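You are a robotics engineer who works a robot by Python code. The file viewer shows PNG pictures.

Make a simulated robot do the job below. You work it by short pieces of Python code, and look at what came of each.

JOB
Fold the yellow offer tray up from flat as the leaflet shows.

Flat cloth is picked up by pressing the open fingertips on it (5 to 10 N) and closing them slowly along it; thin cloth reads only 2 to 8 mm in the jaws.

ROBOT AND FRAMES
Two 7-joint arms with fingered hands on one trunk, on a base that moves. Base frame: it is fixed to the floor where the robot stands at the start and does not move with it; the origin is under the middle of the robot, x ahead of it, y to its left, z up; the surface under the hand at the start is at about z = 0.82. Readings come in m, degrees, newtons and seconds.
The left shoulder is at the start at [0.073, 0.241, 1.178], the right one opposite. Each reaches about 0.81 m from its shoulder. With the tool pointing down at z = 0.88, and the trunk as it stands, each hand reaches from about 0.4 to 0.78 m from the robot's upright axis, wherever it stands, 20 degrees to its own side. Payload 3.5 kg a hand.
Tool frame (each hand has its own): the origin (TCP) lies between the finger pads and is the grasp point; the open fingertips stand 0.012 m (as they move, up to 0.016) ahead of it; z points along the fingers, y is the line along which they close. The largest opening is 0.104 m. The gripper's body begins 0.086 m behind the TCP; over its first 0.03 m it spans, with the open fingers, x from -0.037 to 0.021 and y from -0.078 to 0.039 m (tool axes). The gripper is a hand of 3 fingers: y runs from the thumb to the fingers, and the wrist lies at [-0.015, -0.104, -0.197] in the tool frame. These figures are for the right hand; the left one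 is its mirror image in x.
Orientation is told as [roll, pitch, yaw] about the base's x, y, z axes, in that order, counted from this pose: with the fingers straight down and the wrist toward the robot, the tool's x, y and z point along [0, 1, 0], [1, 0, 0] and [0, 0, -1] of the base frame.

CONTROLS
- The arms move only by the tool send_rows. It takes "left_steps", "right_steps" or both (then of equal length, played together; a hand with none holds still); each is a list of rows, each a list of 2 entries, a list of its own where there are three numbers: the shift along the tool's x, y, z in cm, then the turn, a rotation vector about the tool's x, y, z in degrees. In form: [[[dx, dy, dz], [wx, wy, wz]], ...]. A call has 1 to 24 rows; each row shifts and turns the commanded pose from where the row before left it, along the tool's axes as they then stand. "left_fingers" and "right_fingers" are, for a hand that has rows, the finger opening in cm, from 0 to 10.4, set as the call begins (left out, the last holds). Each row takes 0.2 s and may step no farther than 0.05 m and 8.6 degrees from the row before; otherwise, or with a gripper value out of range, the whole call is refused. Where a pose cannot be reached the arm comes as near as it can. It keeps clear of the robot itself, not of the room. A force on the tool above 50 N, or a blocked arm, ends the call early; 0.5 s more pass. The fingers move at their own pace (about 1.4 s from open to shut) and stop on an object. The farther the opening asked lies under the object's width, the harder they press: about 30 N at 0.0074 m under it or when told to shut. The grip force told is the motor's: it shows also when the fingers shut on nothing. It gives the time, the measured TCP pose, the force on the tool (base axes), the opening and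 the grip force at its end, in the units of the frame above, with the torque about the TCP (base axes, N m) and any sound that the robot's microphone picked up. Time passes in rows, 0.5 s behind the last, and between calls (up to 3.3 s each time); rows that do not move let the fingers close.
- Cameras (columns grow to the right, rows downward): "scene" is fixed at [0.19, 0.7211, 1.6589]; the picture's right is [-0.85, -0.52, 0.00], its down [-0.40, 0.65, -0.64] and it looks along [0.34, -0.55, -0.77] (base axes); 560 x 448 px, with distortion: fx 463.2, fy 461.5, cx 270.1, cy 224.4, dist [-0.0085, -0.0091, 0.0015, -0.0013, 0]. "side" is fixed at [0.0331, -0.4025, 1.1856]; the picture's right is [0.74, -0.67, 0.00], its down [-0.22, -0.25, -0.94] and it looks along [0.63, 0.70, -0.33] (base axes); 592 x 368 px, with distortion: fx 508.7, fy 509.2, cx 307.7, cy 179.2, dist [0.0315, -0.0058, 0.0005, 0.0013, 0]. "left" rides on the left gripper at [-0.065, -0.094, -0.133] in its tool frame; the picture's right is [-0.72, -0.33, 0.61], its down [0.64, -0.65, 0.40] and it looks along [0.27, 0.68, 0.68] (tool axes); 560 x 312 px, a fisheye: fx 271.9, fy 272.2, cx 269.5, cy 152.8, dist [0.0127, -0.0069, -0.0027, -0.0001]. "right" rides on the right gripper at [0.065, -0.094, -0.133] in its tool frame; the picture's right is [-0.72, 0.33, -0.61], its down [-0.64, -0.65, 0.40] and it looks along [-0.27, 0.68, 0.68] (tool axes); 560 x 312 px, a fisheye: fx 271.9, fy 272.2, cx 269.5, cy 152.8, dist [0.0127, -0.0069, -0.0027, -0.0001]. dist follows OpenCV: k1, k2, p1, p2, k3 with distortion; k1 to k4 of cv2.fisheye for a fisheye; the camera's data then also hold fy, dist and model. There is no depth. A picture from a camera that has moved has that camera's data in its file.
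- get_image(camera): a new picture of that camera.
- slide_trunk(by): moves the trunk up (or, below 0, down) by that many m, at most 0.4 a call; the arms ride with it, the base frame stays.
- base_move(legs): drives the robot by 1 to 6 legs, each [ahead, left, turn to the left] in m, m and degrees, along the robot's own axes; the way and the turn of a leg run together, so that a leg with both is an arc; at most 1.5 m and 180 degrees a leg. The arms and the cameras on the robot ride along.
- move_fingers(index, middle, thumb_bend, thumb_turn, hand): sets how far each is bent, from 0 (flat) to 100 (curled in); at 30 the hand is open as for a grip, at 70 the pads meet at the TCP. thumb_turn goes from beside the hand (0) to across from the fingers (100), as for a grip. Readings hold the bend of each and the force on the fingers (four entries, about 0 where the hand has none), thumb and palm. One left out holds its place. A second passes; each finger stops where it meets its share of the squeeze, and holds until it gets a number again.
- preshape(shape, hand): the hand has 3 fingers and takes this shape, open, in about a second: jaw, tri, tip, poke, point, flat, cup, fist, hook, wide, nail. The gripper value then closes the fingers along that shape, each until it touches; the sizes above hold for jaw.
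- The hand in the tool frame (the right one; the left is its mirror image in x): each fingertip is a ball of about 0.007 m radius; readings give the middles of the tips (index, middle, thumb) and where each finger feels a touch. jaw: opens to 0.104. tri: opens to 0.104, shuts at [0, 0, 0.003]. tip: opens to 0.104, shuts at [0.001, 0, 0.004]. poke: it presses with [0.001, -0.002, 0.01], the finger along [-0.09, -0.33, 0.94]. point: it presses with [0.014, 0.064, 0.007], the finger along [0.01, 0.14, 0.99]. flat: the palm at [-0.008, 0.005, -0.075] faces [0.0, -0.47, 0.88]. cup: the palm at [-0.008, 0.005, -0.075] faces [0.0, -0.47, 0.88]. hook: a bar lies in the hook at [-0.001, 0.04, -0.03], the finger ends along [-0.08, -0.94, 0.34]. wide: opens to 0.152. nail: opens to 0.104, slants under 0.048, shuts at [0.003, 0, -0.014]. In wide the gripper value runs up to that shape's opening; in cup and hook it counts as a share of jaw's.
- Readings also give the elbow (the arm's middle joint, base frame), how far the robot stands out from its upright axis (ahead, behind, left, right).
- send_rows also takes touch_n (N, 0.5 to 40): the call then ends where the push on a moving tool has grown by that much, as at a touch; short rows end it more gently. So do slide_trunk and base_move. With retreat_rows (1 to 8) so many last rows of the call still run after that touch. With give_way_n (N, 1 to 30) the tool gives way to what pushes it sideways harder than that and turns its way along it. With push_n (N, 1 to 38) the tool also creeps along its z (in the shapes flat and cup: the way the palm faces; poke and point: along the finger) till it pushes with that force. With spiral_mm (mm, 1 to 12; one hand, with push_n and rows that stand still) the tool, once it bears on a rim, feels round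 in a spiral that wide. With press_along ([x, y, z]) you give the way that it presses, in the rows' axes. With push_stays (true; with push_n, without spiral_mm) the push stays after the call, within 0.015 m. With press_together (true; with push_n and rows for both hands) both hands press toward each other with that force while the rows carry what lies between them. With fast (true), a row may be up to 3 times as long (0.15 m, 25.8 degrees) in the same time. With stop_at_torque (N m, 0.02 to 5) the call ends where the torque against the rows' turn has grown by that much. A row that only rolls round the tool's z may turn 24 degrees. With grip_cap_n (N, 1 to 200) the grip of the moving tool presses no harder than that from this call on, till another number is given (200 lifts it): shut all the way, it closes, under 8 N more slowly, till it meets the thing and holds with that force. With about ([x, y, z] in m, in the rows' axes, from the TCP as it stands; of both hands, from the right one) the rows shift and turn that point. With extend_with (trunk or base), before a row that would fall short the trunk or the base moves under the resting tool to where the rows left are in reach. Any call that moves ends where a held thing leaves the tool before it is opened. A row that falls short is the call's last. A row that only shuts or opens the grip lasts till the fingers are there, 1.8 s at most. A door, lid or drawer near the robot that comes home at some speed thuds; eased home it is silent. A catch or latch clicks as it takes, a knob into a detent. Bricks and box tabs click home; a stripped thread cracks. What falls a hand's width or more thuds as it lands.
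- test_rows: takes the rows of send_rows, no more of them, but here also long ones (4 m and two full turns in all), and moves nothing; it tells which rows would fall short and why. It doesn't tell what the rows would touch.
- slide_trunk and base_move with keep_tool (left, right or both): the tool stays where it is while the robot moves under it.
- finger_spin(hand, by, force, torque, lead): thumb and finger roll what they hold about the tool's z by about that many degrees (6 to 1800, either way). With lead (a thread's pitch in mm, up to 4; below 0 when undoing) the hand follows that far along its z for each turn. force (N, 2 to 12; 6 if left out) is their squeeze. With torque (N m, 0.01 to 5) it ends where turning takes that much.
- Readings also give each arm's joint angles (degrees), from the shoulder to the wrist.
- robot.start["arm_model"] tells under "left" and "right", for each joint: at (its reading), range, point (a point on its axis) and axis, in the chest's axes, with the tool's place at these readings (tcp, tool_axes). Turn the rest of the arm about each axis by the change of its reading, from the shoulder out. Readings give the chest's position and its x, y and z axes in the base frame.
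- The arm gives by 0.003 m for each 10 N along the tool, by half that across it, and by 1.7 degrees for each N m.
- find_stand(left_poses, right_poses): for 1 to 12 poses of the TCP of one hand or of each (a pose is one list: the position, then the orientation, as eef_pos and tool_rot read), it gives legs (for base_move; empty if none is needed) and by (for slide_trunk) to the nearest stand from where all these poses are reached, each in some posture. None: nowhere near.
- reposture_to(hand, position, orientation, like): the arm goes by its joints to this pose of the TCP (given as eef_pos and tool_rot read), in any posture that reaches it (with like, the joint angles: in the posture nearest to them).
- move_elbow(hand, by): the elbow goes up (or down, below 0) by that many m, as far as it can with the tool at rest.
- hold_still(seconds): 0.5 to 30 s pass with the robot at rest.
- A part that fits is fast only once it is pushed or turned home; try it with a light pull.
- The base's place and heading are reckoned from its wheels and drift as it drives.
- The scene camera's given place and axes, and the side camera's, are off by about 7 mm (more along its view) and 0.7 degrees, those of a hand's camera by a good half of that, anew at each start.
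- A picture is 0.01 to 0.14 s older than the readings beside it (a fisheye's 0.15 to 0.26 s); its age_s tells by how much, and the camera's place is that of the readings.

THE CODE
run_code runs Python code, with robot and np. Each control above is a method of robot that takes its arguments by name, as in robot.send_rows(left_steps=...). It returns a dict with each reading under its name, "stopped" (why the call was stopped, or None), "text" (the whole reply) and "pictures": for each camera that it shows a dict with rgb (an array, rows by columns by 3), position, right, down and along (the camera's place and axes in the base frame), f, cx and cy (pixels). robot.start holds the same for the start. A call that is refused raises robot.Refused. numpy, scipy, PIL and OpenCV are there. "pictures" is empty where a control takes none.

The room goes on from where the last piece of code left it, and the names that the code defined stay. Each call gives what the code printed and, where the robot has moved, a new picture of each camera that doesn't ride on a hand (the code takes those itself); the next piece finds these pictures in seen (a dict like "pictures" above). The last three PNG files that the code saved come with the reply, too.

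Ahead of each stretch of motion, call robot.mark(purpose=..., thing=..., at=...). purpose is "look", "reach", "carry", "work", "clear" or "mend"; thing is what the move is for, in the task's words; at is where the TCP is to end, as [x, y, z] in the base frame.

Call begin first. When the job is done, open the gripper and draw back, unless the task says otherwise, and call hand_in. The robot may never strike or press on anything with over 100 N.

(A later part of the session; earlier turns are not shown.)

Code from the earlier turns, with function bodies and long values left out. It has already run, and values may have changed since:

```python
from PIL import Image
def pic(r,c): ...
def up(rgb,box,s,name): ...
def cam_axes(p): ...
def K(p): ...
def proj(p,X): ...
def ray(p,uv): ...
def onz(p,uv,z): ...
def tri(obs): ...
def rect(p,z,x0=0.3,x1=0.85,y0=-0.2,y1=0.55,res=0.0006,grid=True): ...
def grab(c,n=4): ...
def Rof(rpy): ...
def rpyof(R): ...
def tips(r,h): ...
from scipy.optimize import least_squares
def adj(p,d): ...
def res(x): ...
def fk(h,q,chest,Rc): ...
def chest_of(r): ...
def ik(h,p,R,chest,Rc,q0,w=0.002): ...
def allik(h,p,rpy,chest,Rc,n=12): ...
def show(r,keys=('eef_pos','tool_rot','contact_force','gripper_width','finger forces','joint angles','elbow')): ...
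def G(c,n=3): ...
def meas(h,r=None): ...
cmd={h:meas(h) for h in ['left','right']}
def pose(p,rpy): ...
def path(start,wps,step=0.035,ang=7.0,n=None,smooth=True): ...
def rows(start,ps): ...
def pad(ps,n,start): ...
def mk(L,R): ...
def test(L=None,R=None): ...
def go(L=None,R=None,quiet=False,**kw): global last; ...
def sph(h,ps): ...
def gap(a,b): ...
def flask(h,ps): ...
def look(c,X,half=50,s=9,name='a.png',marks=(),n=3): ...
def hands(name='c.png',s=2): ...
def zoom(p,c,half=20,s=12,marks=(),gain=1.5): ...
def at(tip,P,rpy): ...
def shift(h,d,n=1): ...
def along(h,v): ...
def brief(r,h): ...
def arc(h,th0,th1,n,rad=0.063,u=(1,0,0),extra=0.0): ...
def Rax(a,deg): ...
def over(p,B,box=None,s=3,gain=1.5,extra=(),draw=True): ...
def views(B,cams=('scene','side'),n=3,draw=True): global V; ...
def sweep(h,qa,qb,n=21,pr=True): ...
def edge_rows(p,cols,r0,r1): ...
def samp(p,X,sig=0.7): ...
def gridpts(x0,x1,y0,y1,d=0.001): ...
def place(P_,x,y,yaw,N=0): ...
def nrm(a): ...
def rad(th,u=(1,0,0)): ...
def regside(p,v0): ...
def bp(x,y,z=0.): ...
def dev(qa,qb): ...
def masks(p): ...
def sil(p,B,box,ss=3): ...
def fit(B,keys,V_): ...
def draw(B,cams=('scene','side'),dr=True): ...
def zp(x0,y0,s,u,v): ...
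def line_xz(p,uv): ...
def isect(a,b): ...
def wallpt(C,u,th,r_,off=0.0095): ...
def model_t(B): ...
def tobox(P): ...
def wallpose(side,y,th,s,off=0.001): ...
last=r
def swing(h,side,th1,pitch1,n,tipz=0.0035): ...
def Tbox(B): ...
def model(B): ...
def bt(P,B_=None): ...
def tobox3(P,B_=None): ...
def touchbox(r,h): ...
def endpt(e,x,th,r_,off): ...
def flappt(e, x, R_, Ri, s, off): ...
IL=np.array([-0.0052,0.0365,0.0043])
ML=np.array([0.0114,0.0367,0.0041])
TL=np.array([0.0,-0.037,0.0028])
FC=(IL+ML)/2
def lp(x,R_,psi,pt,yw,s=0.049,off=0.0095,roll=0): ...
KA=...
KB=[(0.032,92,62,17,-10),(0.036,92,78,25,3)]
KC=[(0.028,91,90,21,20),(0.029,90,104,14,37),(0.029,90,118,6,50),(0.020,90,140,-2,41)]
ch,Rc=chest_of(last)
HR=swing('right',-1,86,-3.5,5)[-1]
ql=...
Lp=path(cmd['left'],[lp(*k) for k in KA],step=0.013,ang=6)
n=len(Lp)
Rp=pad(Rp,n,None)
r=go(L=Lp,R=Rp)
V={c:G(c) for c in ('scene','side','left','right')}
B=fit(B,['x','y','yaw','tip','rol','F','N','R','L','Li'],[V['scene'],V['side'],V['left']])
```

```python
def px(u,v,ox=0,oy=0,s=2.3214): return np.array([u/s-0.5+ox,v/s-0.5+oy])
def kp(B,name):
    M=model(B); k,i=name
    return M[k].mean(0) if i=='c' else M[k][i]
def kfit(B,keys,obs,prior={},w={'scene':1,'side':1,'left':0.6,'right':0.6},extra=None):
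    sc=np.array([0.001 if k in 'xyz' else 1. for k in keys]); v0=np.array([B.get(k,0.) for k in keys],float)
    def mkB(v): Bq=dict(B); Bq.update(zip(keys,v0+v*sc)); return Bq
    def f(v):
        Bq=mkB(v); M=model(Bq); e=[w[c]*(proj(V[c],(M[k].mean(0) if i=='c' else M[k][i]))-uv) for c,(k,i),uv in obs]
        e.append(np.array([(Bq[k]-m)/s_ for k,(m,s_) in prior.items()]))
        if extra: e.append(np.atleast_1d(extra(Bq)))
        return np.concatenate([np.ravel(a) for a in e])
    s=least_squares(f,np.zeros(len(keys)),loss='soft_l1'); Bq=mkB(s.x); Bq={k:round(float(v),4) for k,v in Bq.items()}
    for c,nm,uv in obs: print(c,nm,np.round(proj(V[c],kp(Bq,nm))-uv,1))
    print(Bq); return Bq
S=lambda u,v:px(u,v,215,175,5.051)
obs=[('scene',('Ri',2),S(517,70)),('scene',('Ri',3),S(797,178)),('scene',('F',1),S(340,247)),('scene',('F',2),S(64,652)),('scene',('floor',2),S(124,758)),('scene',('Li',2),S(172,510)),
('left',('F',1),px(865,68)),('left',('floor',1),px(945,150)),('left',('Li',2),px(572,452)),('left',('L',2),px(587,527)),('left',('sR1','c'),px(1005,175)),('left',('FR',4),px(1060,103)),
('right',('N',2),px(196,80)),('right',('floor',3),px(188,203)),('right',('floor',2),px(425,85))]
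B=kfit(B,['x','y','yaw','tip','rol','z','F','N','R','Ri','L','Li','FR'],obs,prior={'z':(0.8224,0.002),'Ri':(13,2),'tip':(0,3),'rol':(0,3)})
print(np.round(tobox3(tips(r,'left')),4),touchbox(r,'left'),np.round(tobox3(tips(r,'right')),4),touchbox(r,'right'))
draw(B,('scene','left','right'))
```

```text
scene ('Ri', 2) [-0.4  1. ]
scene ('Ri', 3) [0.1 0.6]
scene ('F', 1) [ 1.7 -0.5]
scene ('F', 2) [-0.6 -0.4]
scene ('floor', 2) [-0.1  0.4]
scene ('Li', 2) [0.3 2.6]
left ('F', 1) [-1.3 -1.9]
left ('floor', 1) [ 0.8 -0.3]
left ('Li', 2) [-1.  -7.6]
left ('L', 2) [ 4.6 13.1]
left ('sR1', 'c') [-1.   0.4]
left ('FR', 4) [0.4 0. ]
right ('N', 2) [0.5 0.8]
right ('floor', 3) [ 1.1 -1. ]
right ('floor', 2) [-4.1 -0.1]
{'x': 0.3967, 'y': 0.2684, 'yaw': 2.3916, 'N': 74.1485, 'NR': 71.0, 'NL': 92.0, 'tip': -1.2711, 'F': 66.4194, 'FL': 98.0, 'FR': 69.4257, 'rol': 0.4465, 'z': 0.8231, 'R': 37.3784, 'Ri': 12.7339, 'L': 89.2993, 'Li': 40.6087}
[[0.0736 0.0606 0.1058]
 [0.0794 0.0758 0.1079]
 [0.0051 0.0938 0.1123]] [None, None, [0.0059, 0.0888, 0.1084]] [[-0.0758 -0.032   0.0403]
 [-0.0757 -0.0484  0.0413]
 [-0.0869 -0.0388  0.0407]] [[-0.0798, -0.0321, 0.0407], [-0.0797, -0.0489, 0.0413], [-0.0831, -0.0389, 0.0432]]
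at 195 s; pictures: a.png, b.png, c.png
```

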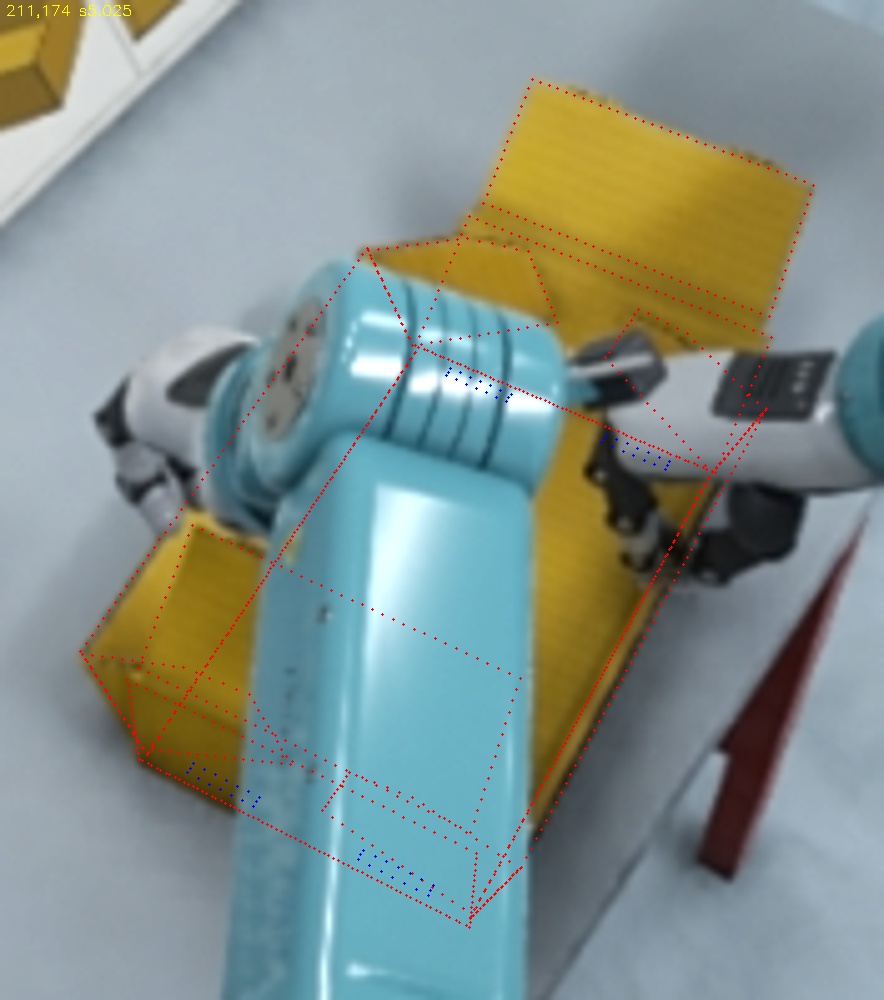

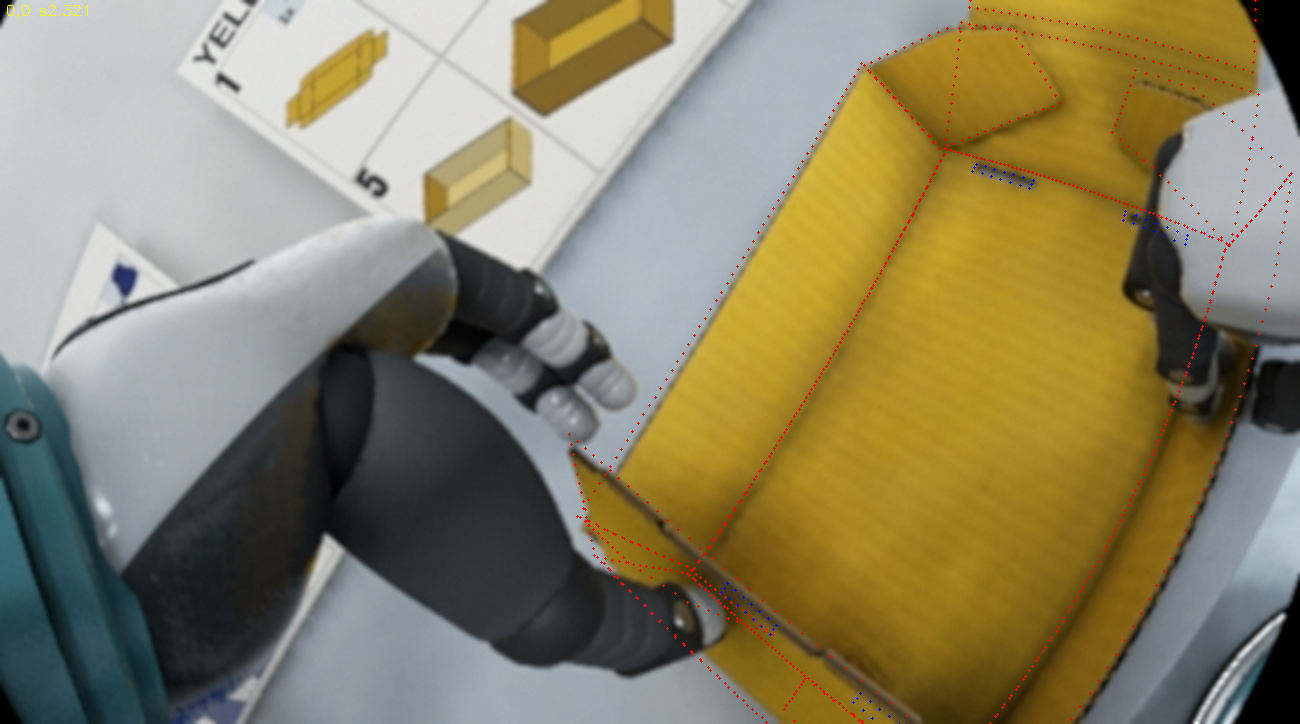

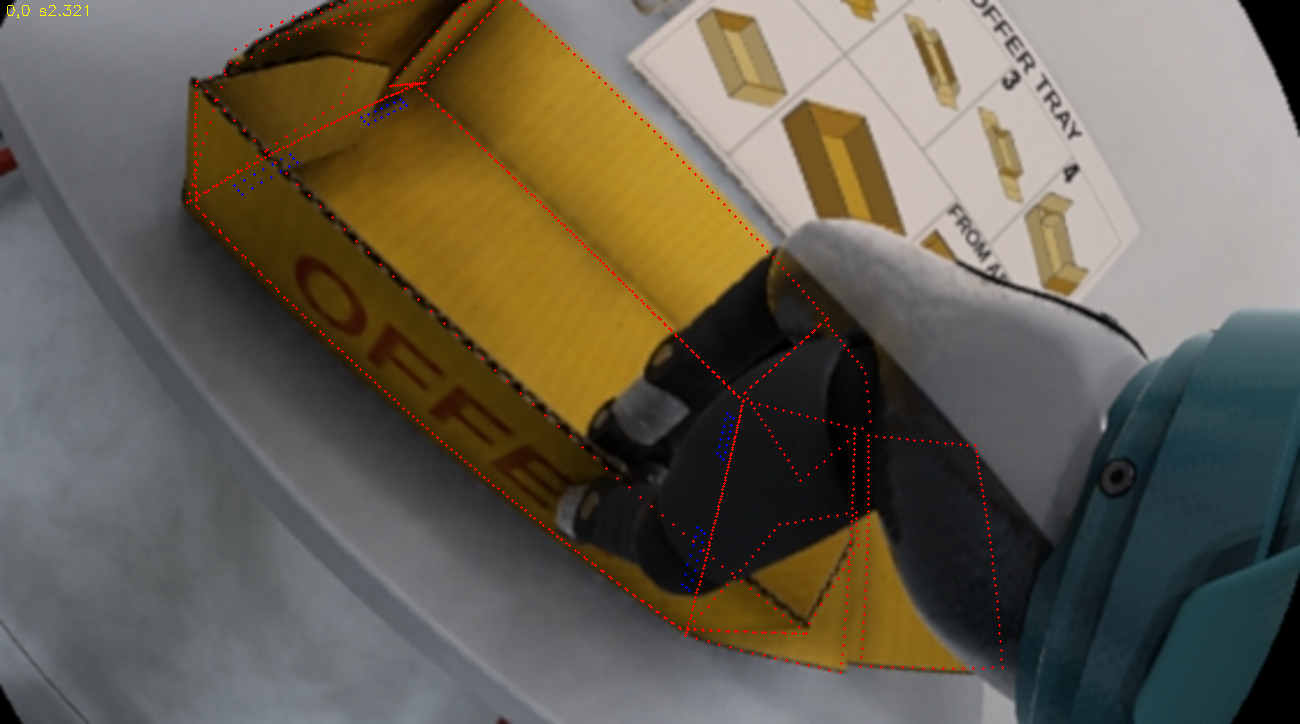

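```python
V['right']=G('right',6); V['left']=G('left',4)
Image.fromarray(over(V['right'],B,box=(60,0,240,110),s=7,gain=2.6,draw=False)).save('a.png')
Image.fromarray(over(V['scene'],B,box=(220,265,280,345),s=12,gain=2.0,draw=False)).save('b.png')
Image.fromarray(over(V['left'],B,box=(220,170,500,312),s=4.5,gain=1.6,draw=False)).save('c.png')
```

```text
at 195 s; pictures: a.png, b.png, c.png
```

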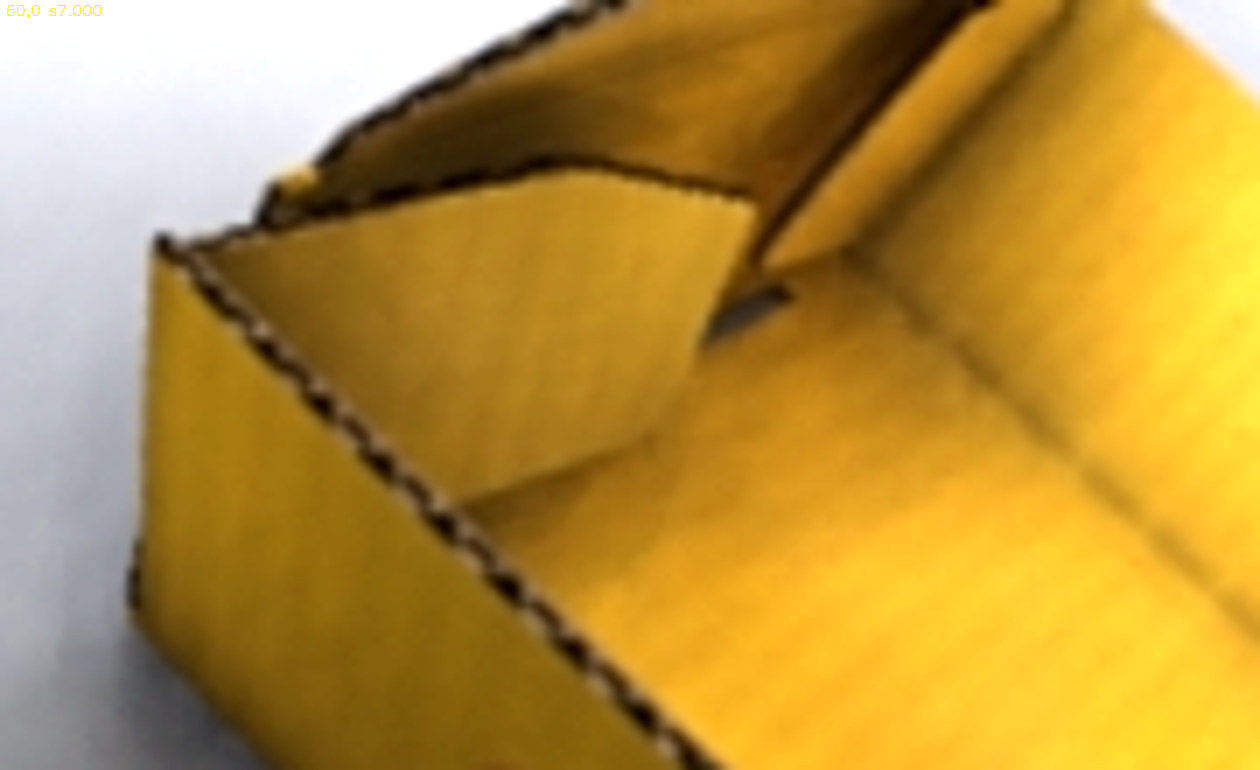

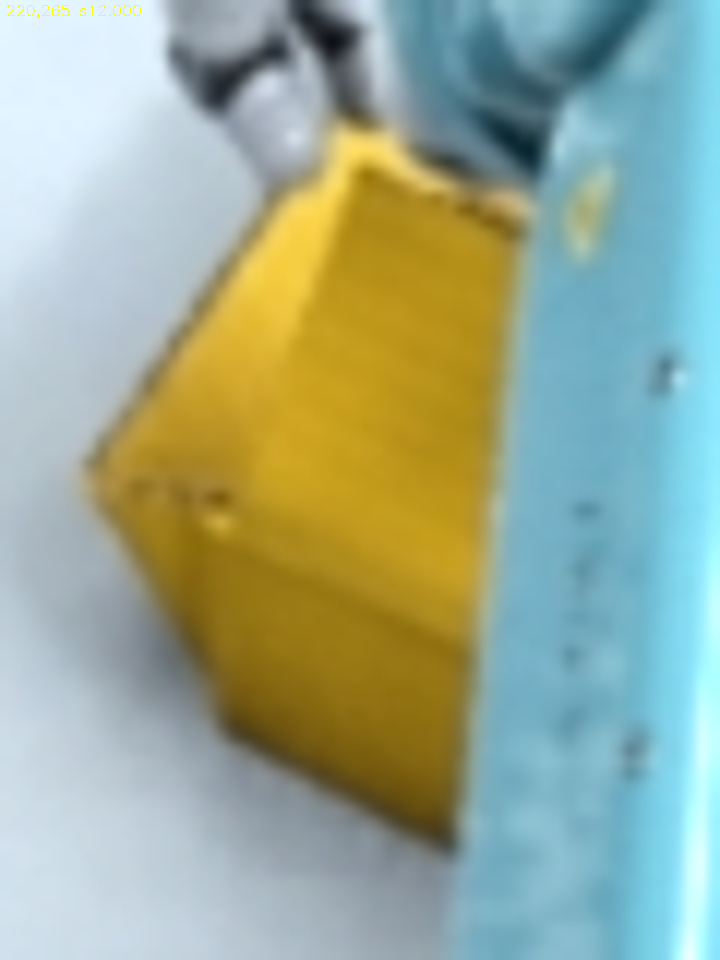

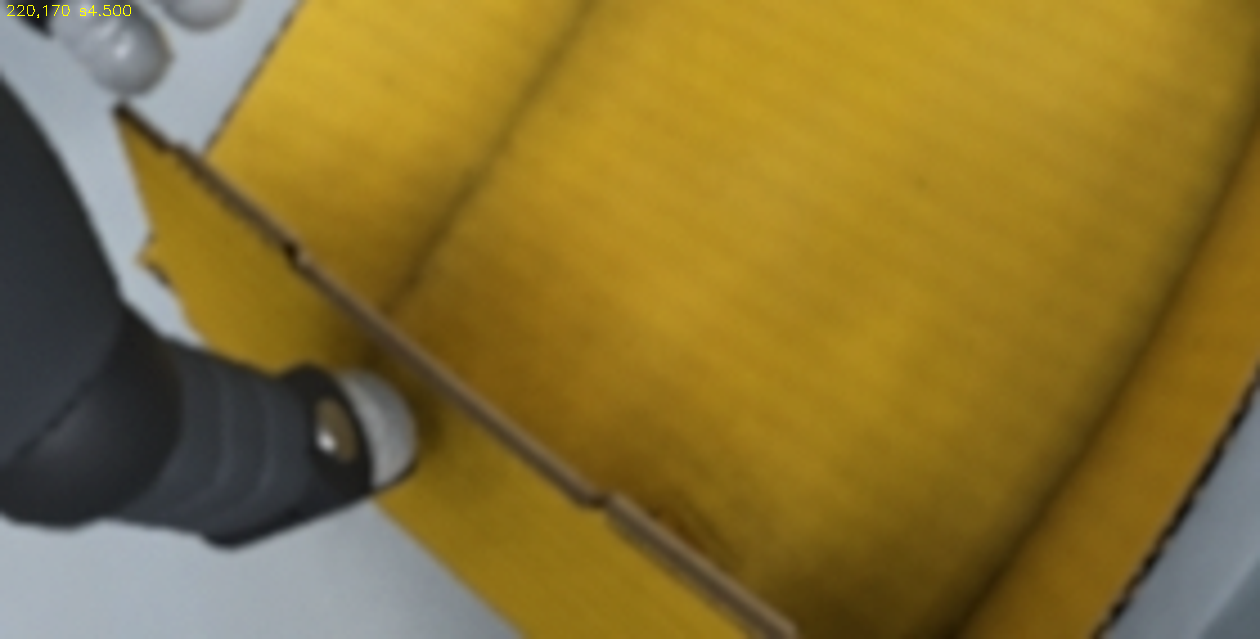

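```python
Ra=lambda u,v:px(u,v,60,0,7); Sb=lambda u,v:px(u,v,220,265,12); Lc=lambda u,v:px(u,v,220,170,4.5)
obs=[('scene',('Ri',2),S(517,70)),('scene',('Ri',3),S(797,178)),('scene',('F',1),S(342,247)),('scene',('F',2),Sb(95,465)),('scene',('floor',2),Sb(240,715)),('scene',('Li',2),Sb(360,168)),('scene',('L',2),Sb(208,515)),
('left',('F',1),px(865,68)),('left',('floor',1),px(945,150)),('left',('Li',2),Lc(124,104)),('left',('F',2),Lc(142,256)),('left',('sR1','c'),px(1005,175)),('left',('FR',4),px(1060,103)),
('right',('N',2),Ra(178,250)),('right',('floor',3),Ra(150,605)),('right',('floor',2),Ra(852,248)),('right',('NL',2),Ra(570,168)),('right',('NL',3),Ra(757,207)),('right',('NL',4),Ra(660,428)),('right',('L',3),Ra(283,192)),('right',('Li',0),Ra(350,140)),('right',('FL',4),Ra(765,266))]
def pinchres(Bq):
    T=tobox3(np.mean([meas('right')[0]+meas('right')[1]@np.array(t) for t in last['right_touch']],0),Bq); t=np.radians(Bq['N'])
    return [((-T[0]-0.071)*np.sin(t)-T[2]*np.cos(t)-0.001)/0.001]
B=kfit(B,['x','y','yaw','tip','rol','z','F','N','R','Ri','L','Li','FR','NL','FL'],obs,prior={'z':(0.8224,0.001),'Ri':(13,2),'tip':(0,1),'rol':(0,1)},extra=pinchres)
print(np.round(tobox3(tips(r,'left')),4),touchbox(r,'left'),np.round(tobox3(tips(r,'right')),4),touchbox(r,'right'))
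draw(B,('scene','left','right'))
```

```text
scene ('Ri', 2) [-0.4  0.7]
scene ('Ri', 3) [0.3 0.8]
scene ('F', 1) [ 1.  -0.6]
scene ('F', 2) [-0.7  1. ]
scene ('floor', 2) [-0.3  1.6]
scene ('Li', 2) [0.4 0. ]
scene ('L', 2) [0.5 1.2]
left ('F', 1) [-2.6 -2.1]
left ('floor', 1) [ 0.1 -0.9]
left ('Li', 2) [-1.6 -3.7]
left ('F', 2) [-2.4 -2.3]
left ('sR1', 'c') [-1.4  0.1]
left ('FR', 4) [-0.1  0. ]
right ('N', 2) [0.6 0.1]
right ('floor', 3) [-1.1  2.8]
right ('floor', 2) [-4.1  1.2]
right ('NL', 2) [ 5.5 -1. ]
right ('NL', 3) [ 0.3 -0.8]
right ('NL', 4) [-0.   0.4]
right ('L', 3) [-0.7  0.3]
right ('Li', 0) [ 0.4 -0.9]
right ('FL', 4) [-0.8  1. ]
{'x': 0.396, 'y': 0.2689, 'yaw': 2.6946, 'N': 78.057, 'NR': 71.0, 'NL': 106.1836, 'tip': -0.3928, 'F': 65.6035, 'FL': 100.232, 'FR': 70.5702, 'rol': -0.1646, 'z': 0.8217, 'R': 37.8185, 'Ri': 12.7593, 'L': 92.2736, 'Li': 35.344}
[[0.0762 0.0586 0.1056]
 [0.0821 0.0737 0.1078]
 [0.008  0.092  0.1135]] [None, None, [0.0087, 0.0871, 0.1095]] [[-0.0747 -0.0326  0.0414]
 [-0.0746 -0.049   0.0422]
 [-0.0858 -0.0393  0.0419]] [[-0.0786, -0.0327, 0.0419], [-0.0786, -0.0495, 0.0423], [-0.082, -0.0395, 0.0443]]
at 195 s; pictures: a.png, b.png, c.png
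```

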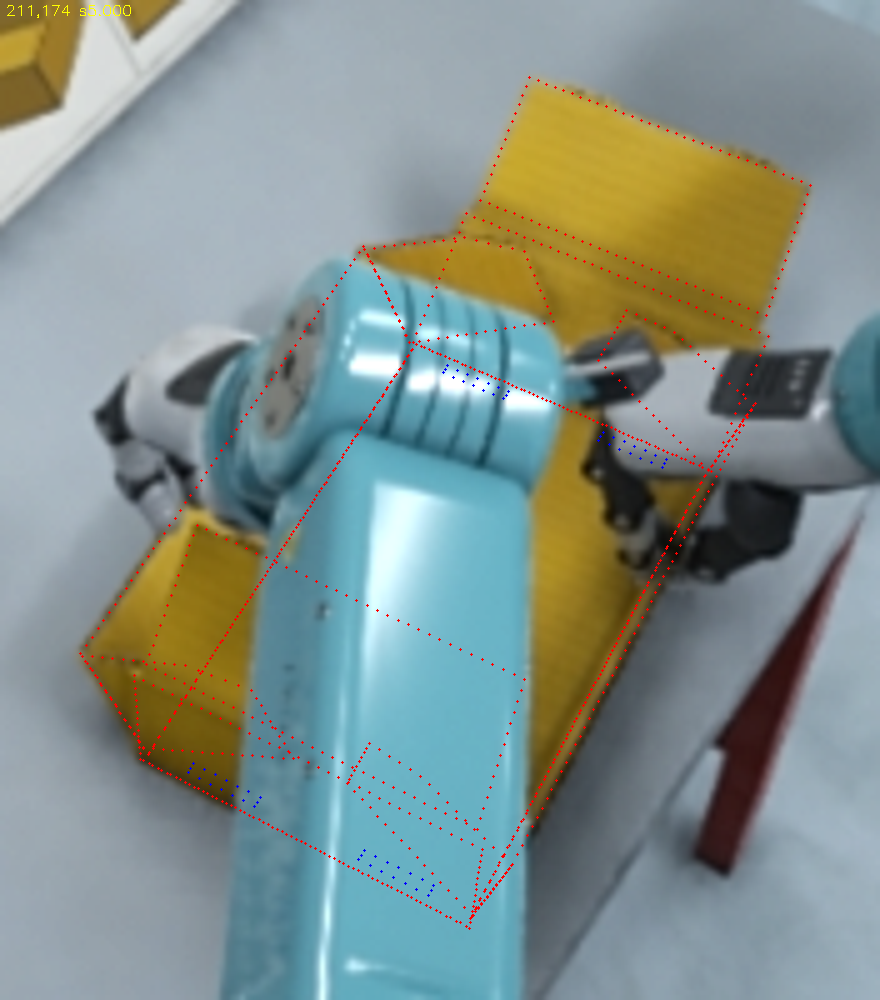

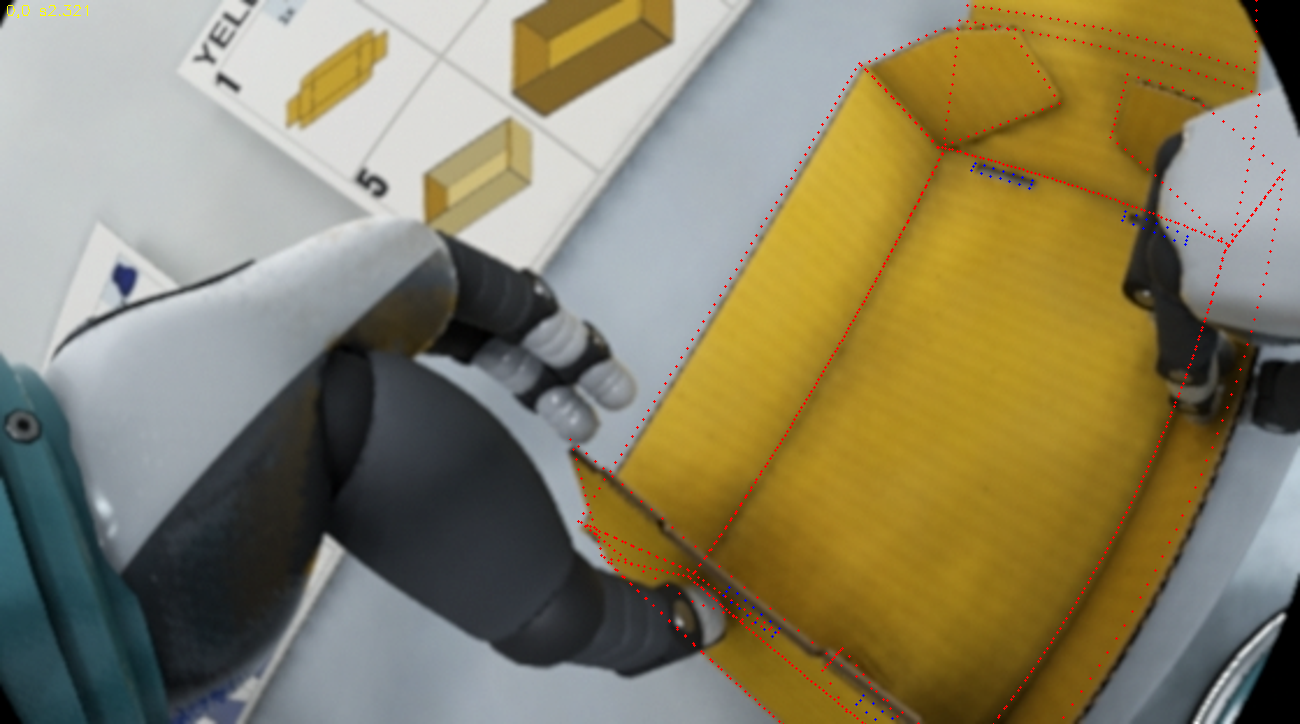

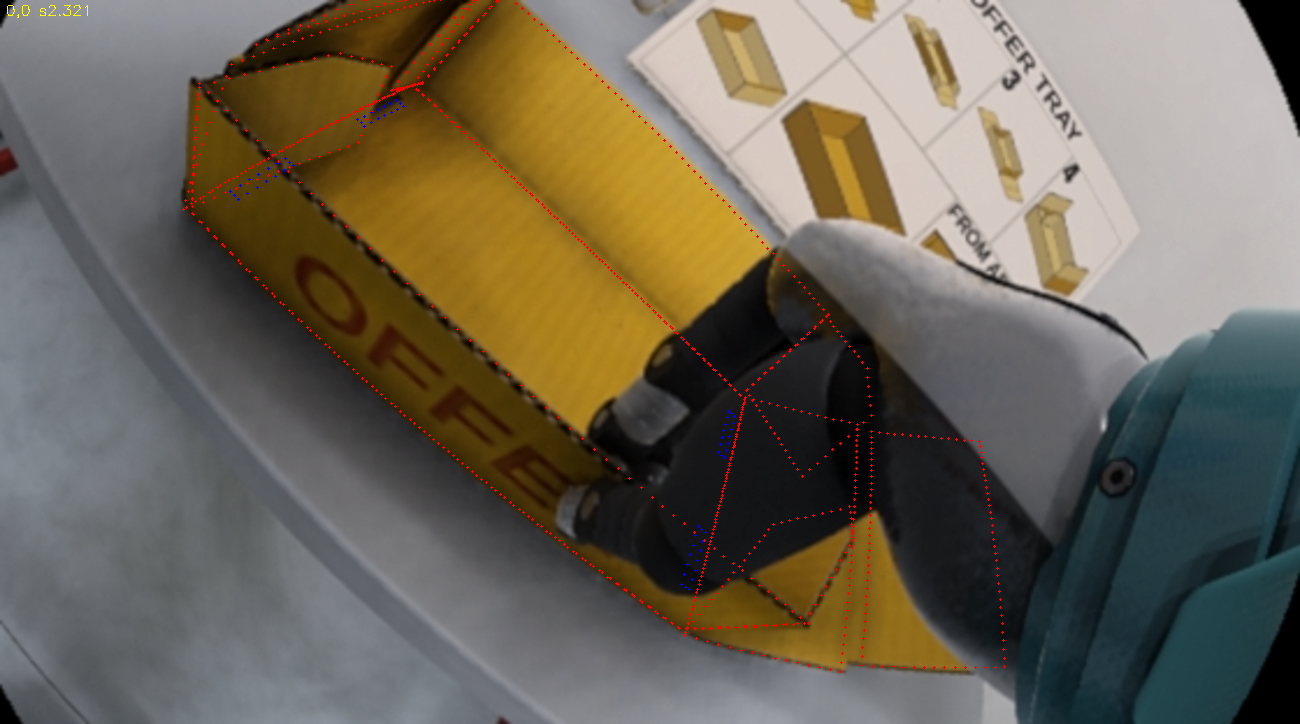

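```python
B.update(tip=0,rol=0,z=0.8224)
cmd['left']=meas('left'); cmd['right']=meas('right')
KB=[(0.011,91,52,10,-15,0.047),(0.024,90,66,15,-7,0.047),(0.040,89,76,18,0,0.047)]
Lp=path(cmd['left'],[lp(*k) for k in KB],step=0.007,ang=4); n=len(Lp); print(n)
R0=shift('right',[0,0,-0.002],2); c0=cmd['right']; cmd['right']=R0[-1]; p_=cmd['right']
sw=swing('right',-1,93,-3,5); cmd['right']=c0
# keep the added preload through the swing
Rp=pad(R0,n-5,None)+sw
print(np.round([tobox3(a[0]+a[1]@FC) for a in Lp],3)[-1],gap(Lp[-1],Rp[-1]),Rp[-1][0]-c0[0]); test(L=Lp,R=Rp)
robot.mark(purpose='work',thing='left inner flap of the tray',at=[float(v) for v in Lp[-1][0]])
r=go(L=Lp,R=Rp)
V={c:G(c,4) for c in ('scene','side','left','right')}
B.update(L=89,Li=76,N=87,NL=92,FL=100)
print(np.round(tobox3(tips(r,'left')),4),touchbox(r,'left'),np.round(tobox3(tips(r,'right')),4),touchbox(r,'right'))
draw(B,('scene','left','right'))
```

```text
9
Traceback (most recent call last):
  File "code111", line 7, in <module>
    sw=swing('right',-1,93,-3,5); cmd['right']=c0
  File "code77", line 5, in swing
    r0=np.array(rpyof(R)); out=[]
                ~~~~~^^^
  File "code4", line 5, in rpyof
    def rpyof(R): return Rot.from_matrix(R@R0.T).as_euler('xyz',degrees=True)
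                                           ^^^^
AttributeError: 'list' object has no attribute 'T'
at 195 s; pictures: none, as the robot has not moved
```

```python
R0=np.array([[0,1,0],[1,0,0],[0,0,-1.]]).T
assert np.allclose(rpyof(Rof((3,4,5))),(3,4,5)) and np.allclose(meas('left')[1]@[0,0,1],[-0.066,0.023,-0.9975],atol=0.01)
cmd['left']=meas('left'); cmd['right']=meas('right')
Lp=path(cmd['left'],[lp(*k) for k in KB],step=0.007,ang=4); n=len(Lp); print(n)
Rs=shift('right',[0,0,-0.002],2); c0=cmd['right']
sw=[(a[0]+[0,0,-0.002],a[1]) for a in swing('right',-1,93,-3,5)]
Rp=pad(Rs,n-5,None)+sw
print(np.round([tobox3(a[0]+a[1]@FC) for a in Lp],3)[-1],gap(Lp[-1],Rp[-1]),Rp[-1][0]-c0[0]); test(L=Lp,R=Rp)
robot.mark(purpose='work',thing='left inner flap of the tray',at=[float(v) for v in Lp[-1][0]])
r=go(L=Lp,R=Rp)
V={c:G(c,4) for c in ('scene','side','left','right')}
B.update(L=89,Li=76,N=87,NL=92,FL=100)
print(np.round(tobox3(tips(r,'left')),4),touchbox(r,'left'),np.round(tobox3(tips(r,'right')),4),touchbox(r,'right'))
draw(B,('scene','left','right'))
```

```text
9
s 0.042 th0 85.7
[0.11  0.074 0.067] (np.float64(0.089), (5, 0)) [ 0.00552364  0.00026483 -0.00192613]
every row is in reach
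left fingertips at the last pose, as now bent (base frame): [[0.503, 0.34, 0.888], [0.502, 0.357, 0.888], [0.431, 0.343, 0.912]]
right fingertips at the last pose, as now bent (base frame): [[0.329, 0.232, 0.852], [0.33, 0.216, 0.853], [0.318, 0.225, 0.853]]
left err mm [-1.7  2.  -0.9] deg [-0.3 -0.   0.3]
right err mm [-0.4  0.3  1.1] deg [-0.   0.1  0.1]
t 196.8 stopped None
  left {'eef_pos': [0.4669, 0.3457, 0.9037], 'tool_rot': [-0.3, 18.0, 2.9], 'contact_force': [-2.0, 1.3, 2.6], 'gripper_width': 0.0619, 'finger forces': [0.0, 0.0, 0.0, 0.0, 3.4, 0.1], 'joint angles': [103.2, 12.3, -88.0, 61.6, 74.8, -80.4, 52.6], 'elbow': [0.2259, 0.5485, 1.1105]}
  right {'eef_pos': [0.3285, 0.2271, 0.866], 'tool_rot': [0.0, -2.9, 4.7], 'contact_force': [-7.2, -2.4, 20.4], 'gripper_width': 0.0, 'finger forces': [20.7, 7.9, 0.0, 0.1, 31.2, 0.0], 'joint angles': [93.9, 26.4, -91.5, 119.9, 40.9, -89.2, 90.1], 'elbow': [0.2079, -0.0756, 1.0632]}
   > left joints allow a turn about the tool's z of: [70.0, -40.0]
   > right joints allow a turn about the tool's z of: [90.0, -160.0]
[[0.1081 0.0682 0.0645]
 [0.1084 0.0844 0.0665]
 [0.0363 0.0726 0.0913]] [None, None, [0.0297, 0.069, 0.0834]] [[-0.0708 -0.033   0.0408]
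 [-0.0703 -0.0492  0.0425]
 [-0.0811 -0.0385  0.0413]] [[-0.0737, -0.0322, 0.0402], [-0.0739, -0.0488, 0.0412], [-0.0777, -0.0387, 0.0425]]
at 197 s; pictures: scene, side, a.png, b.png, c.png
```

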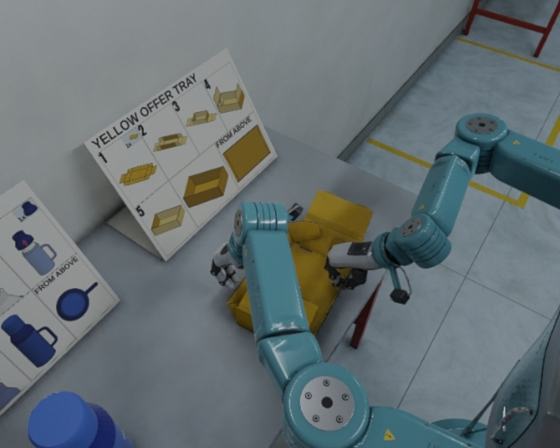

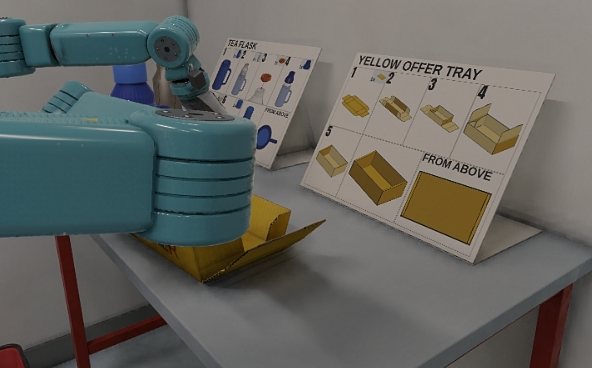

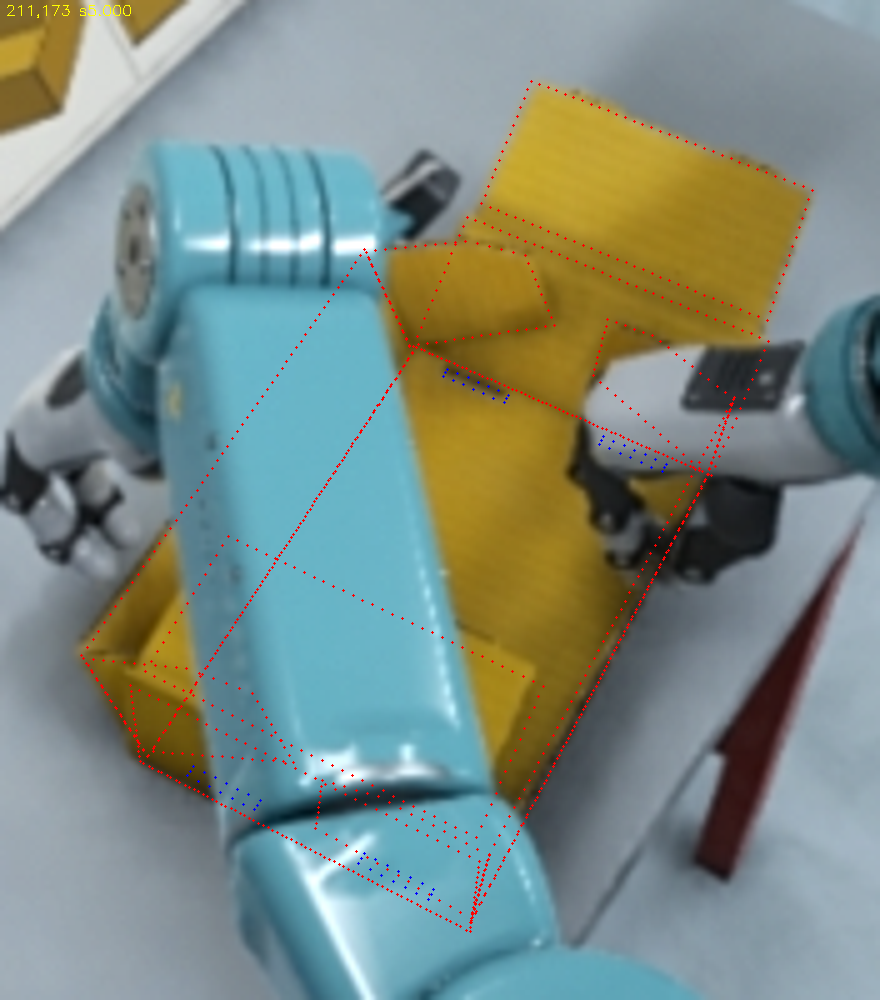

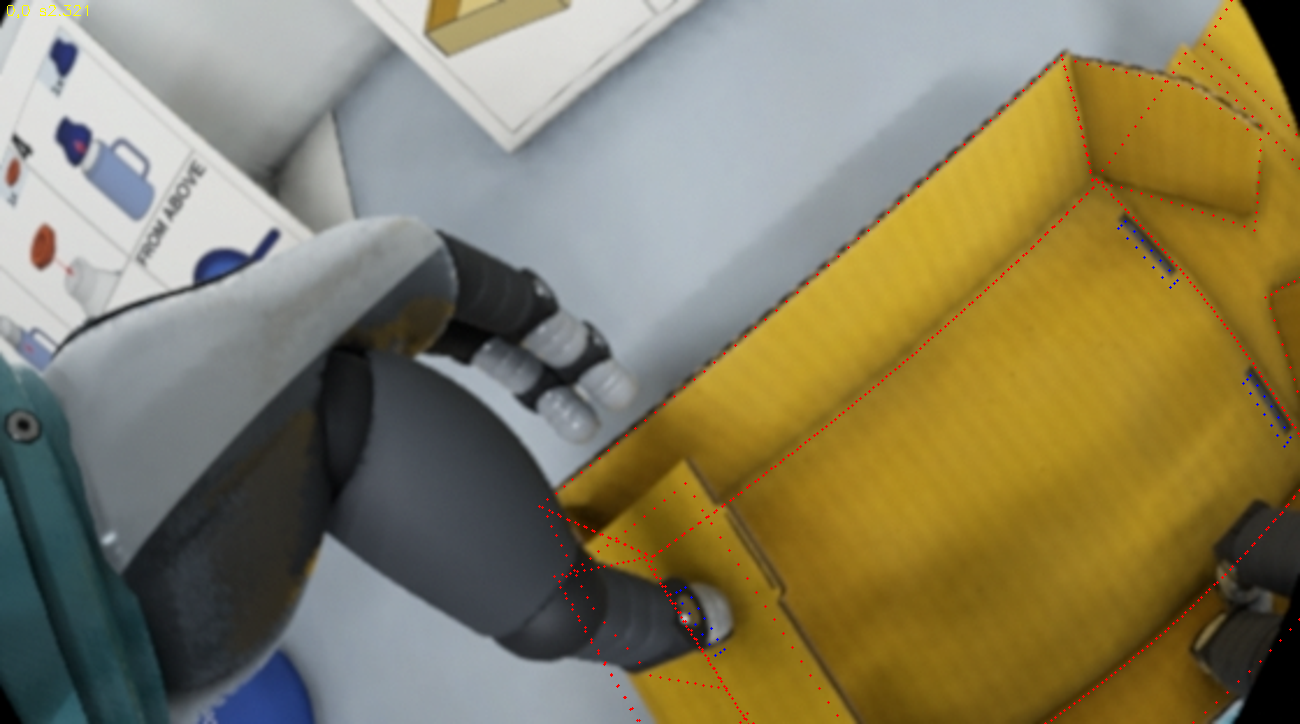

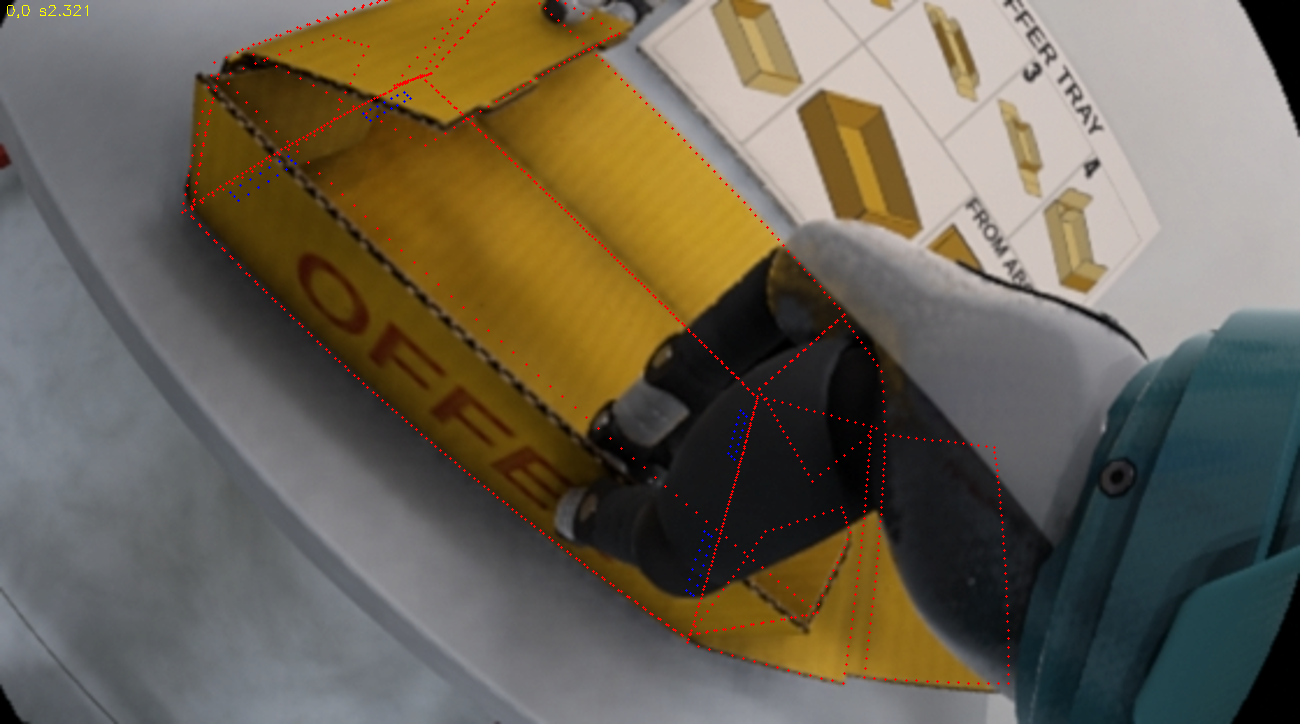

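```python
Image.fromarray(over(V['right'],B,box=(60,0,290,110),s=5.6,gain=2.4,draw=False)).save('a.png')
Image.fromarray(over(V['scene'],B,box=(215,265,335,350),s=10,gain=2.0,draw=False)).save('b.png')
Image.fromarray(over(V['left'],B,box=(220,170,420,312),s=6,gain=1.6,draw=False)).save('c.png')
```

```text
at 197 s; pictures: a.png, b.png, c.png
```

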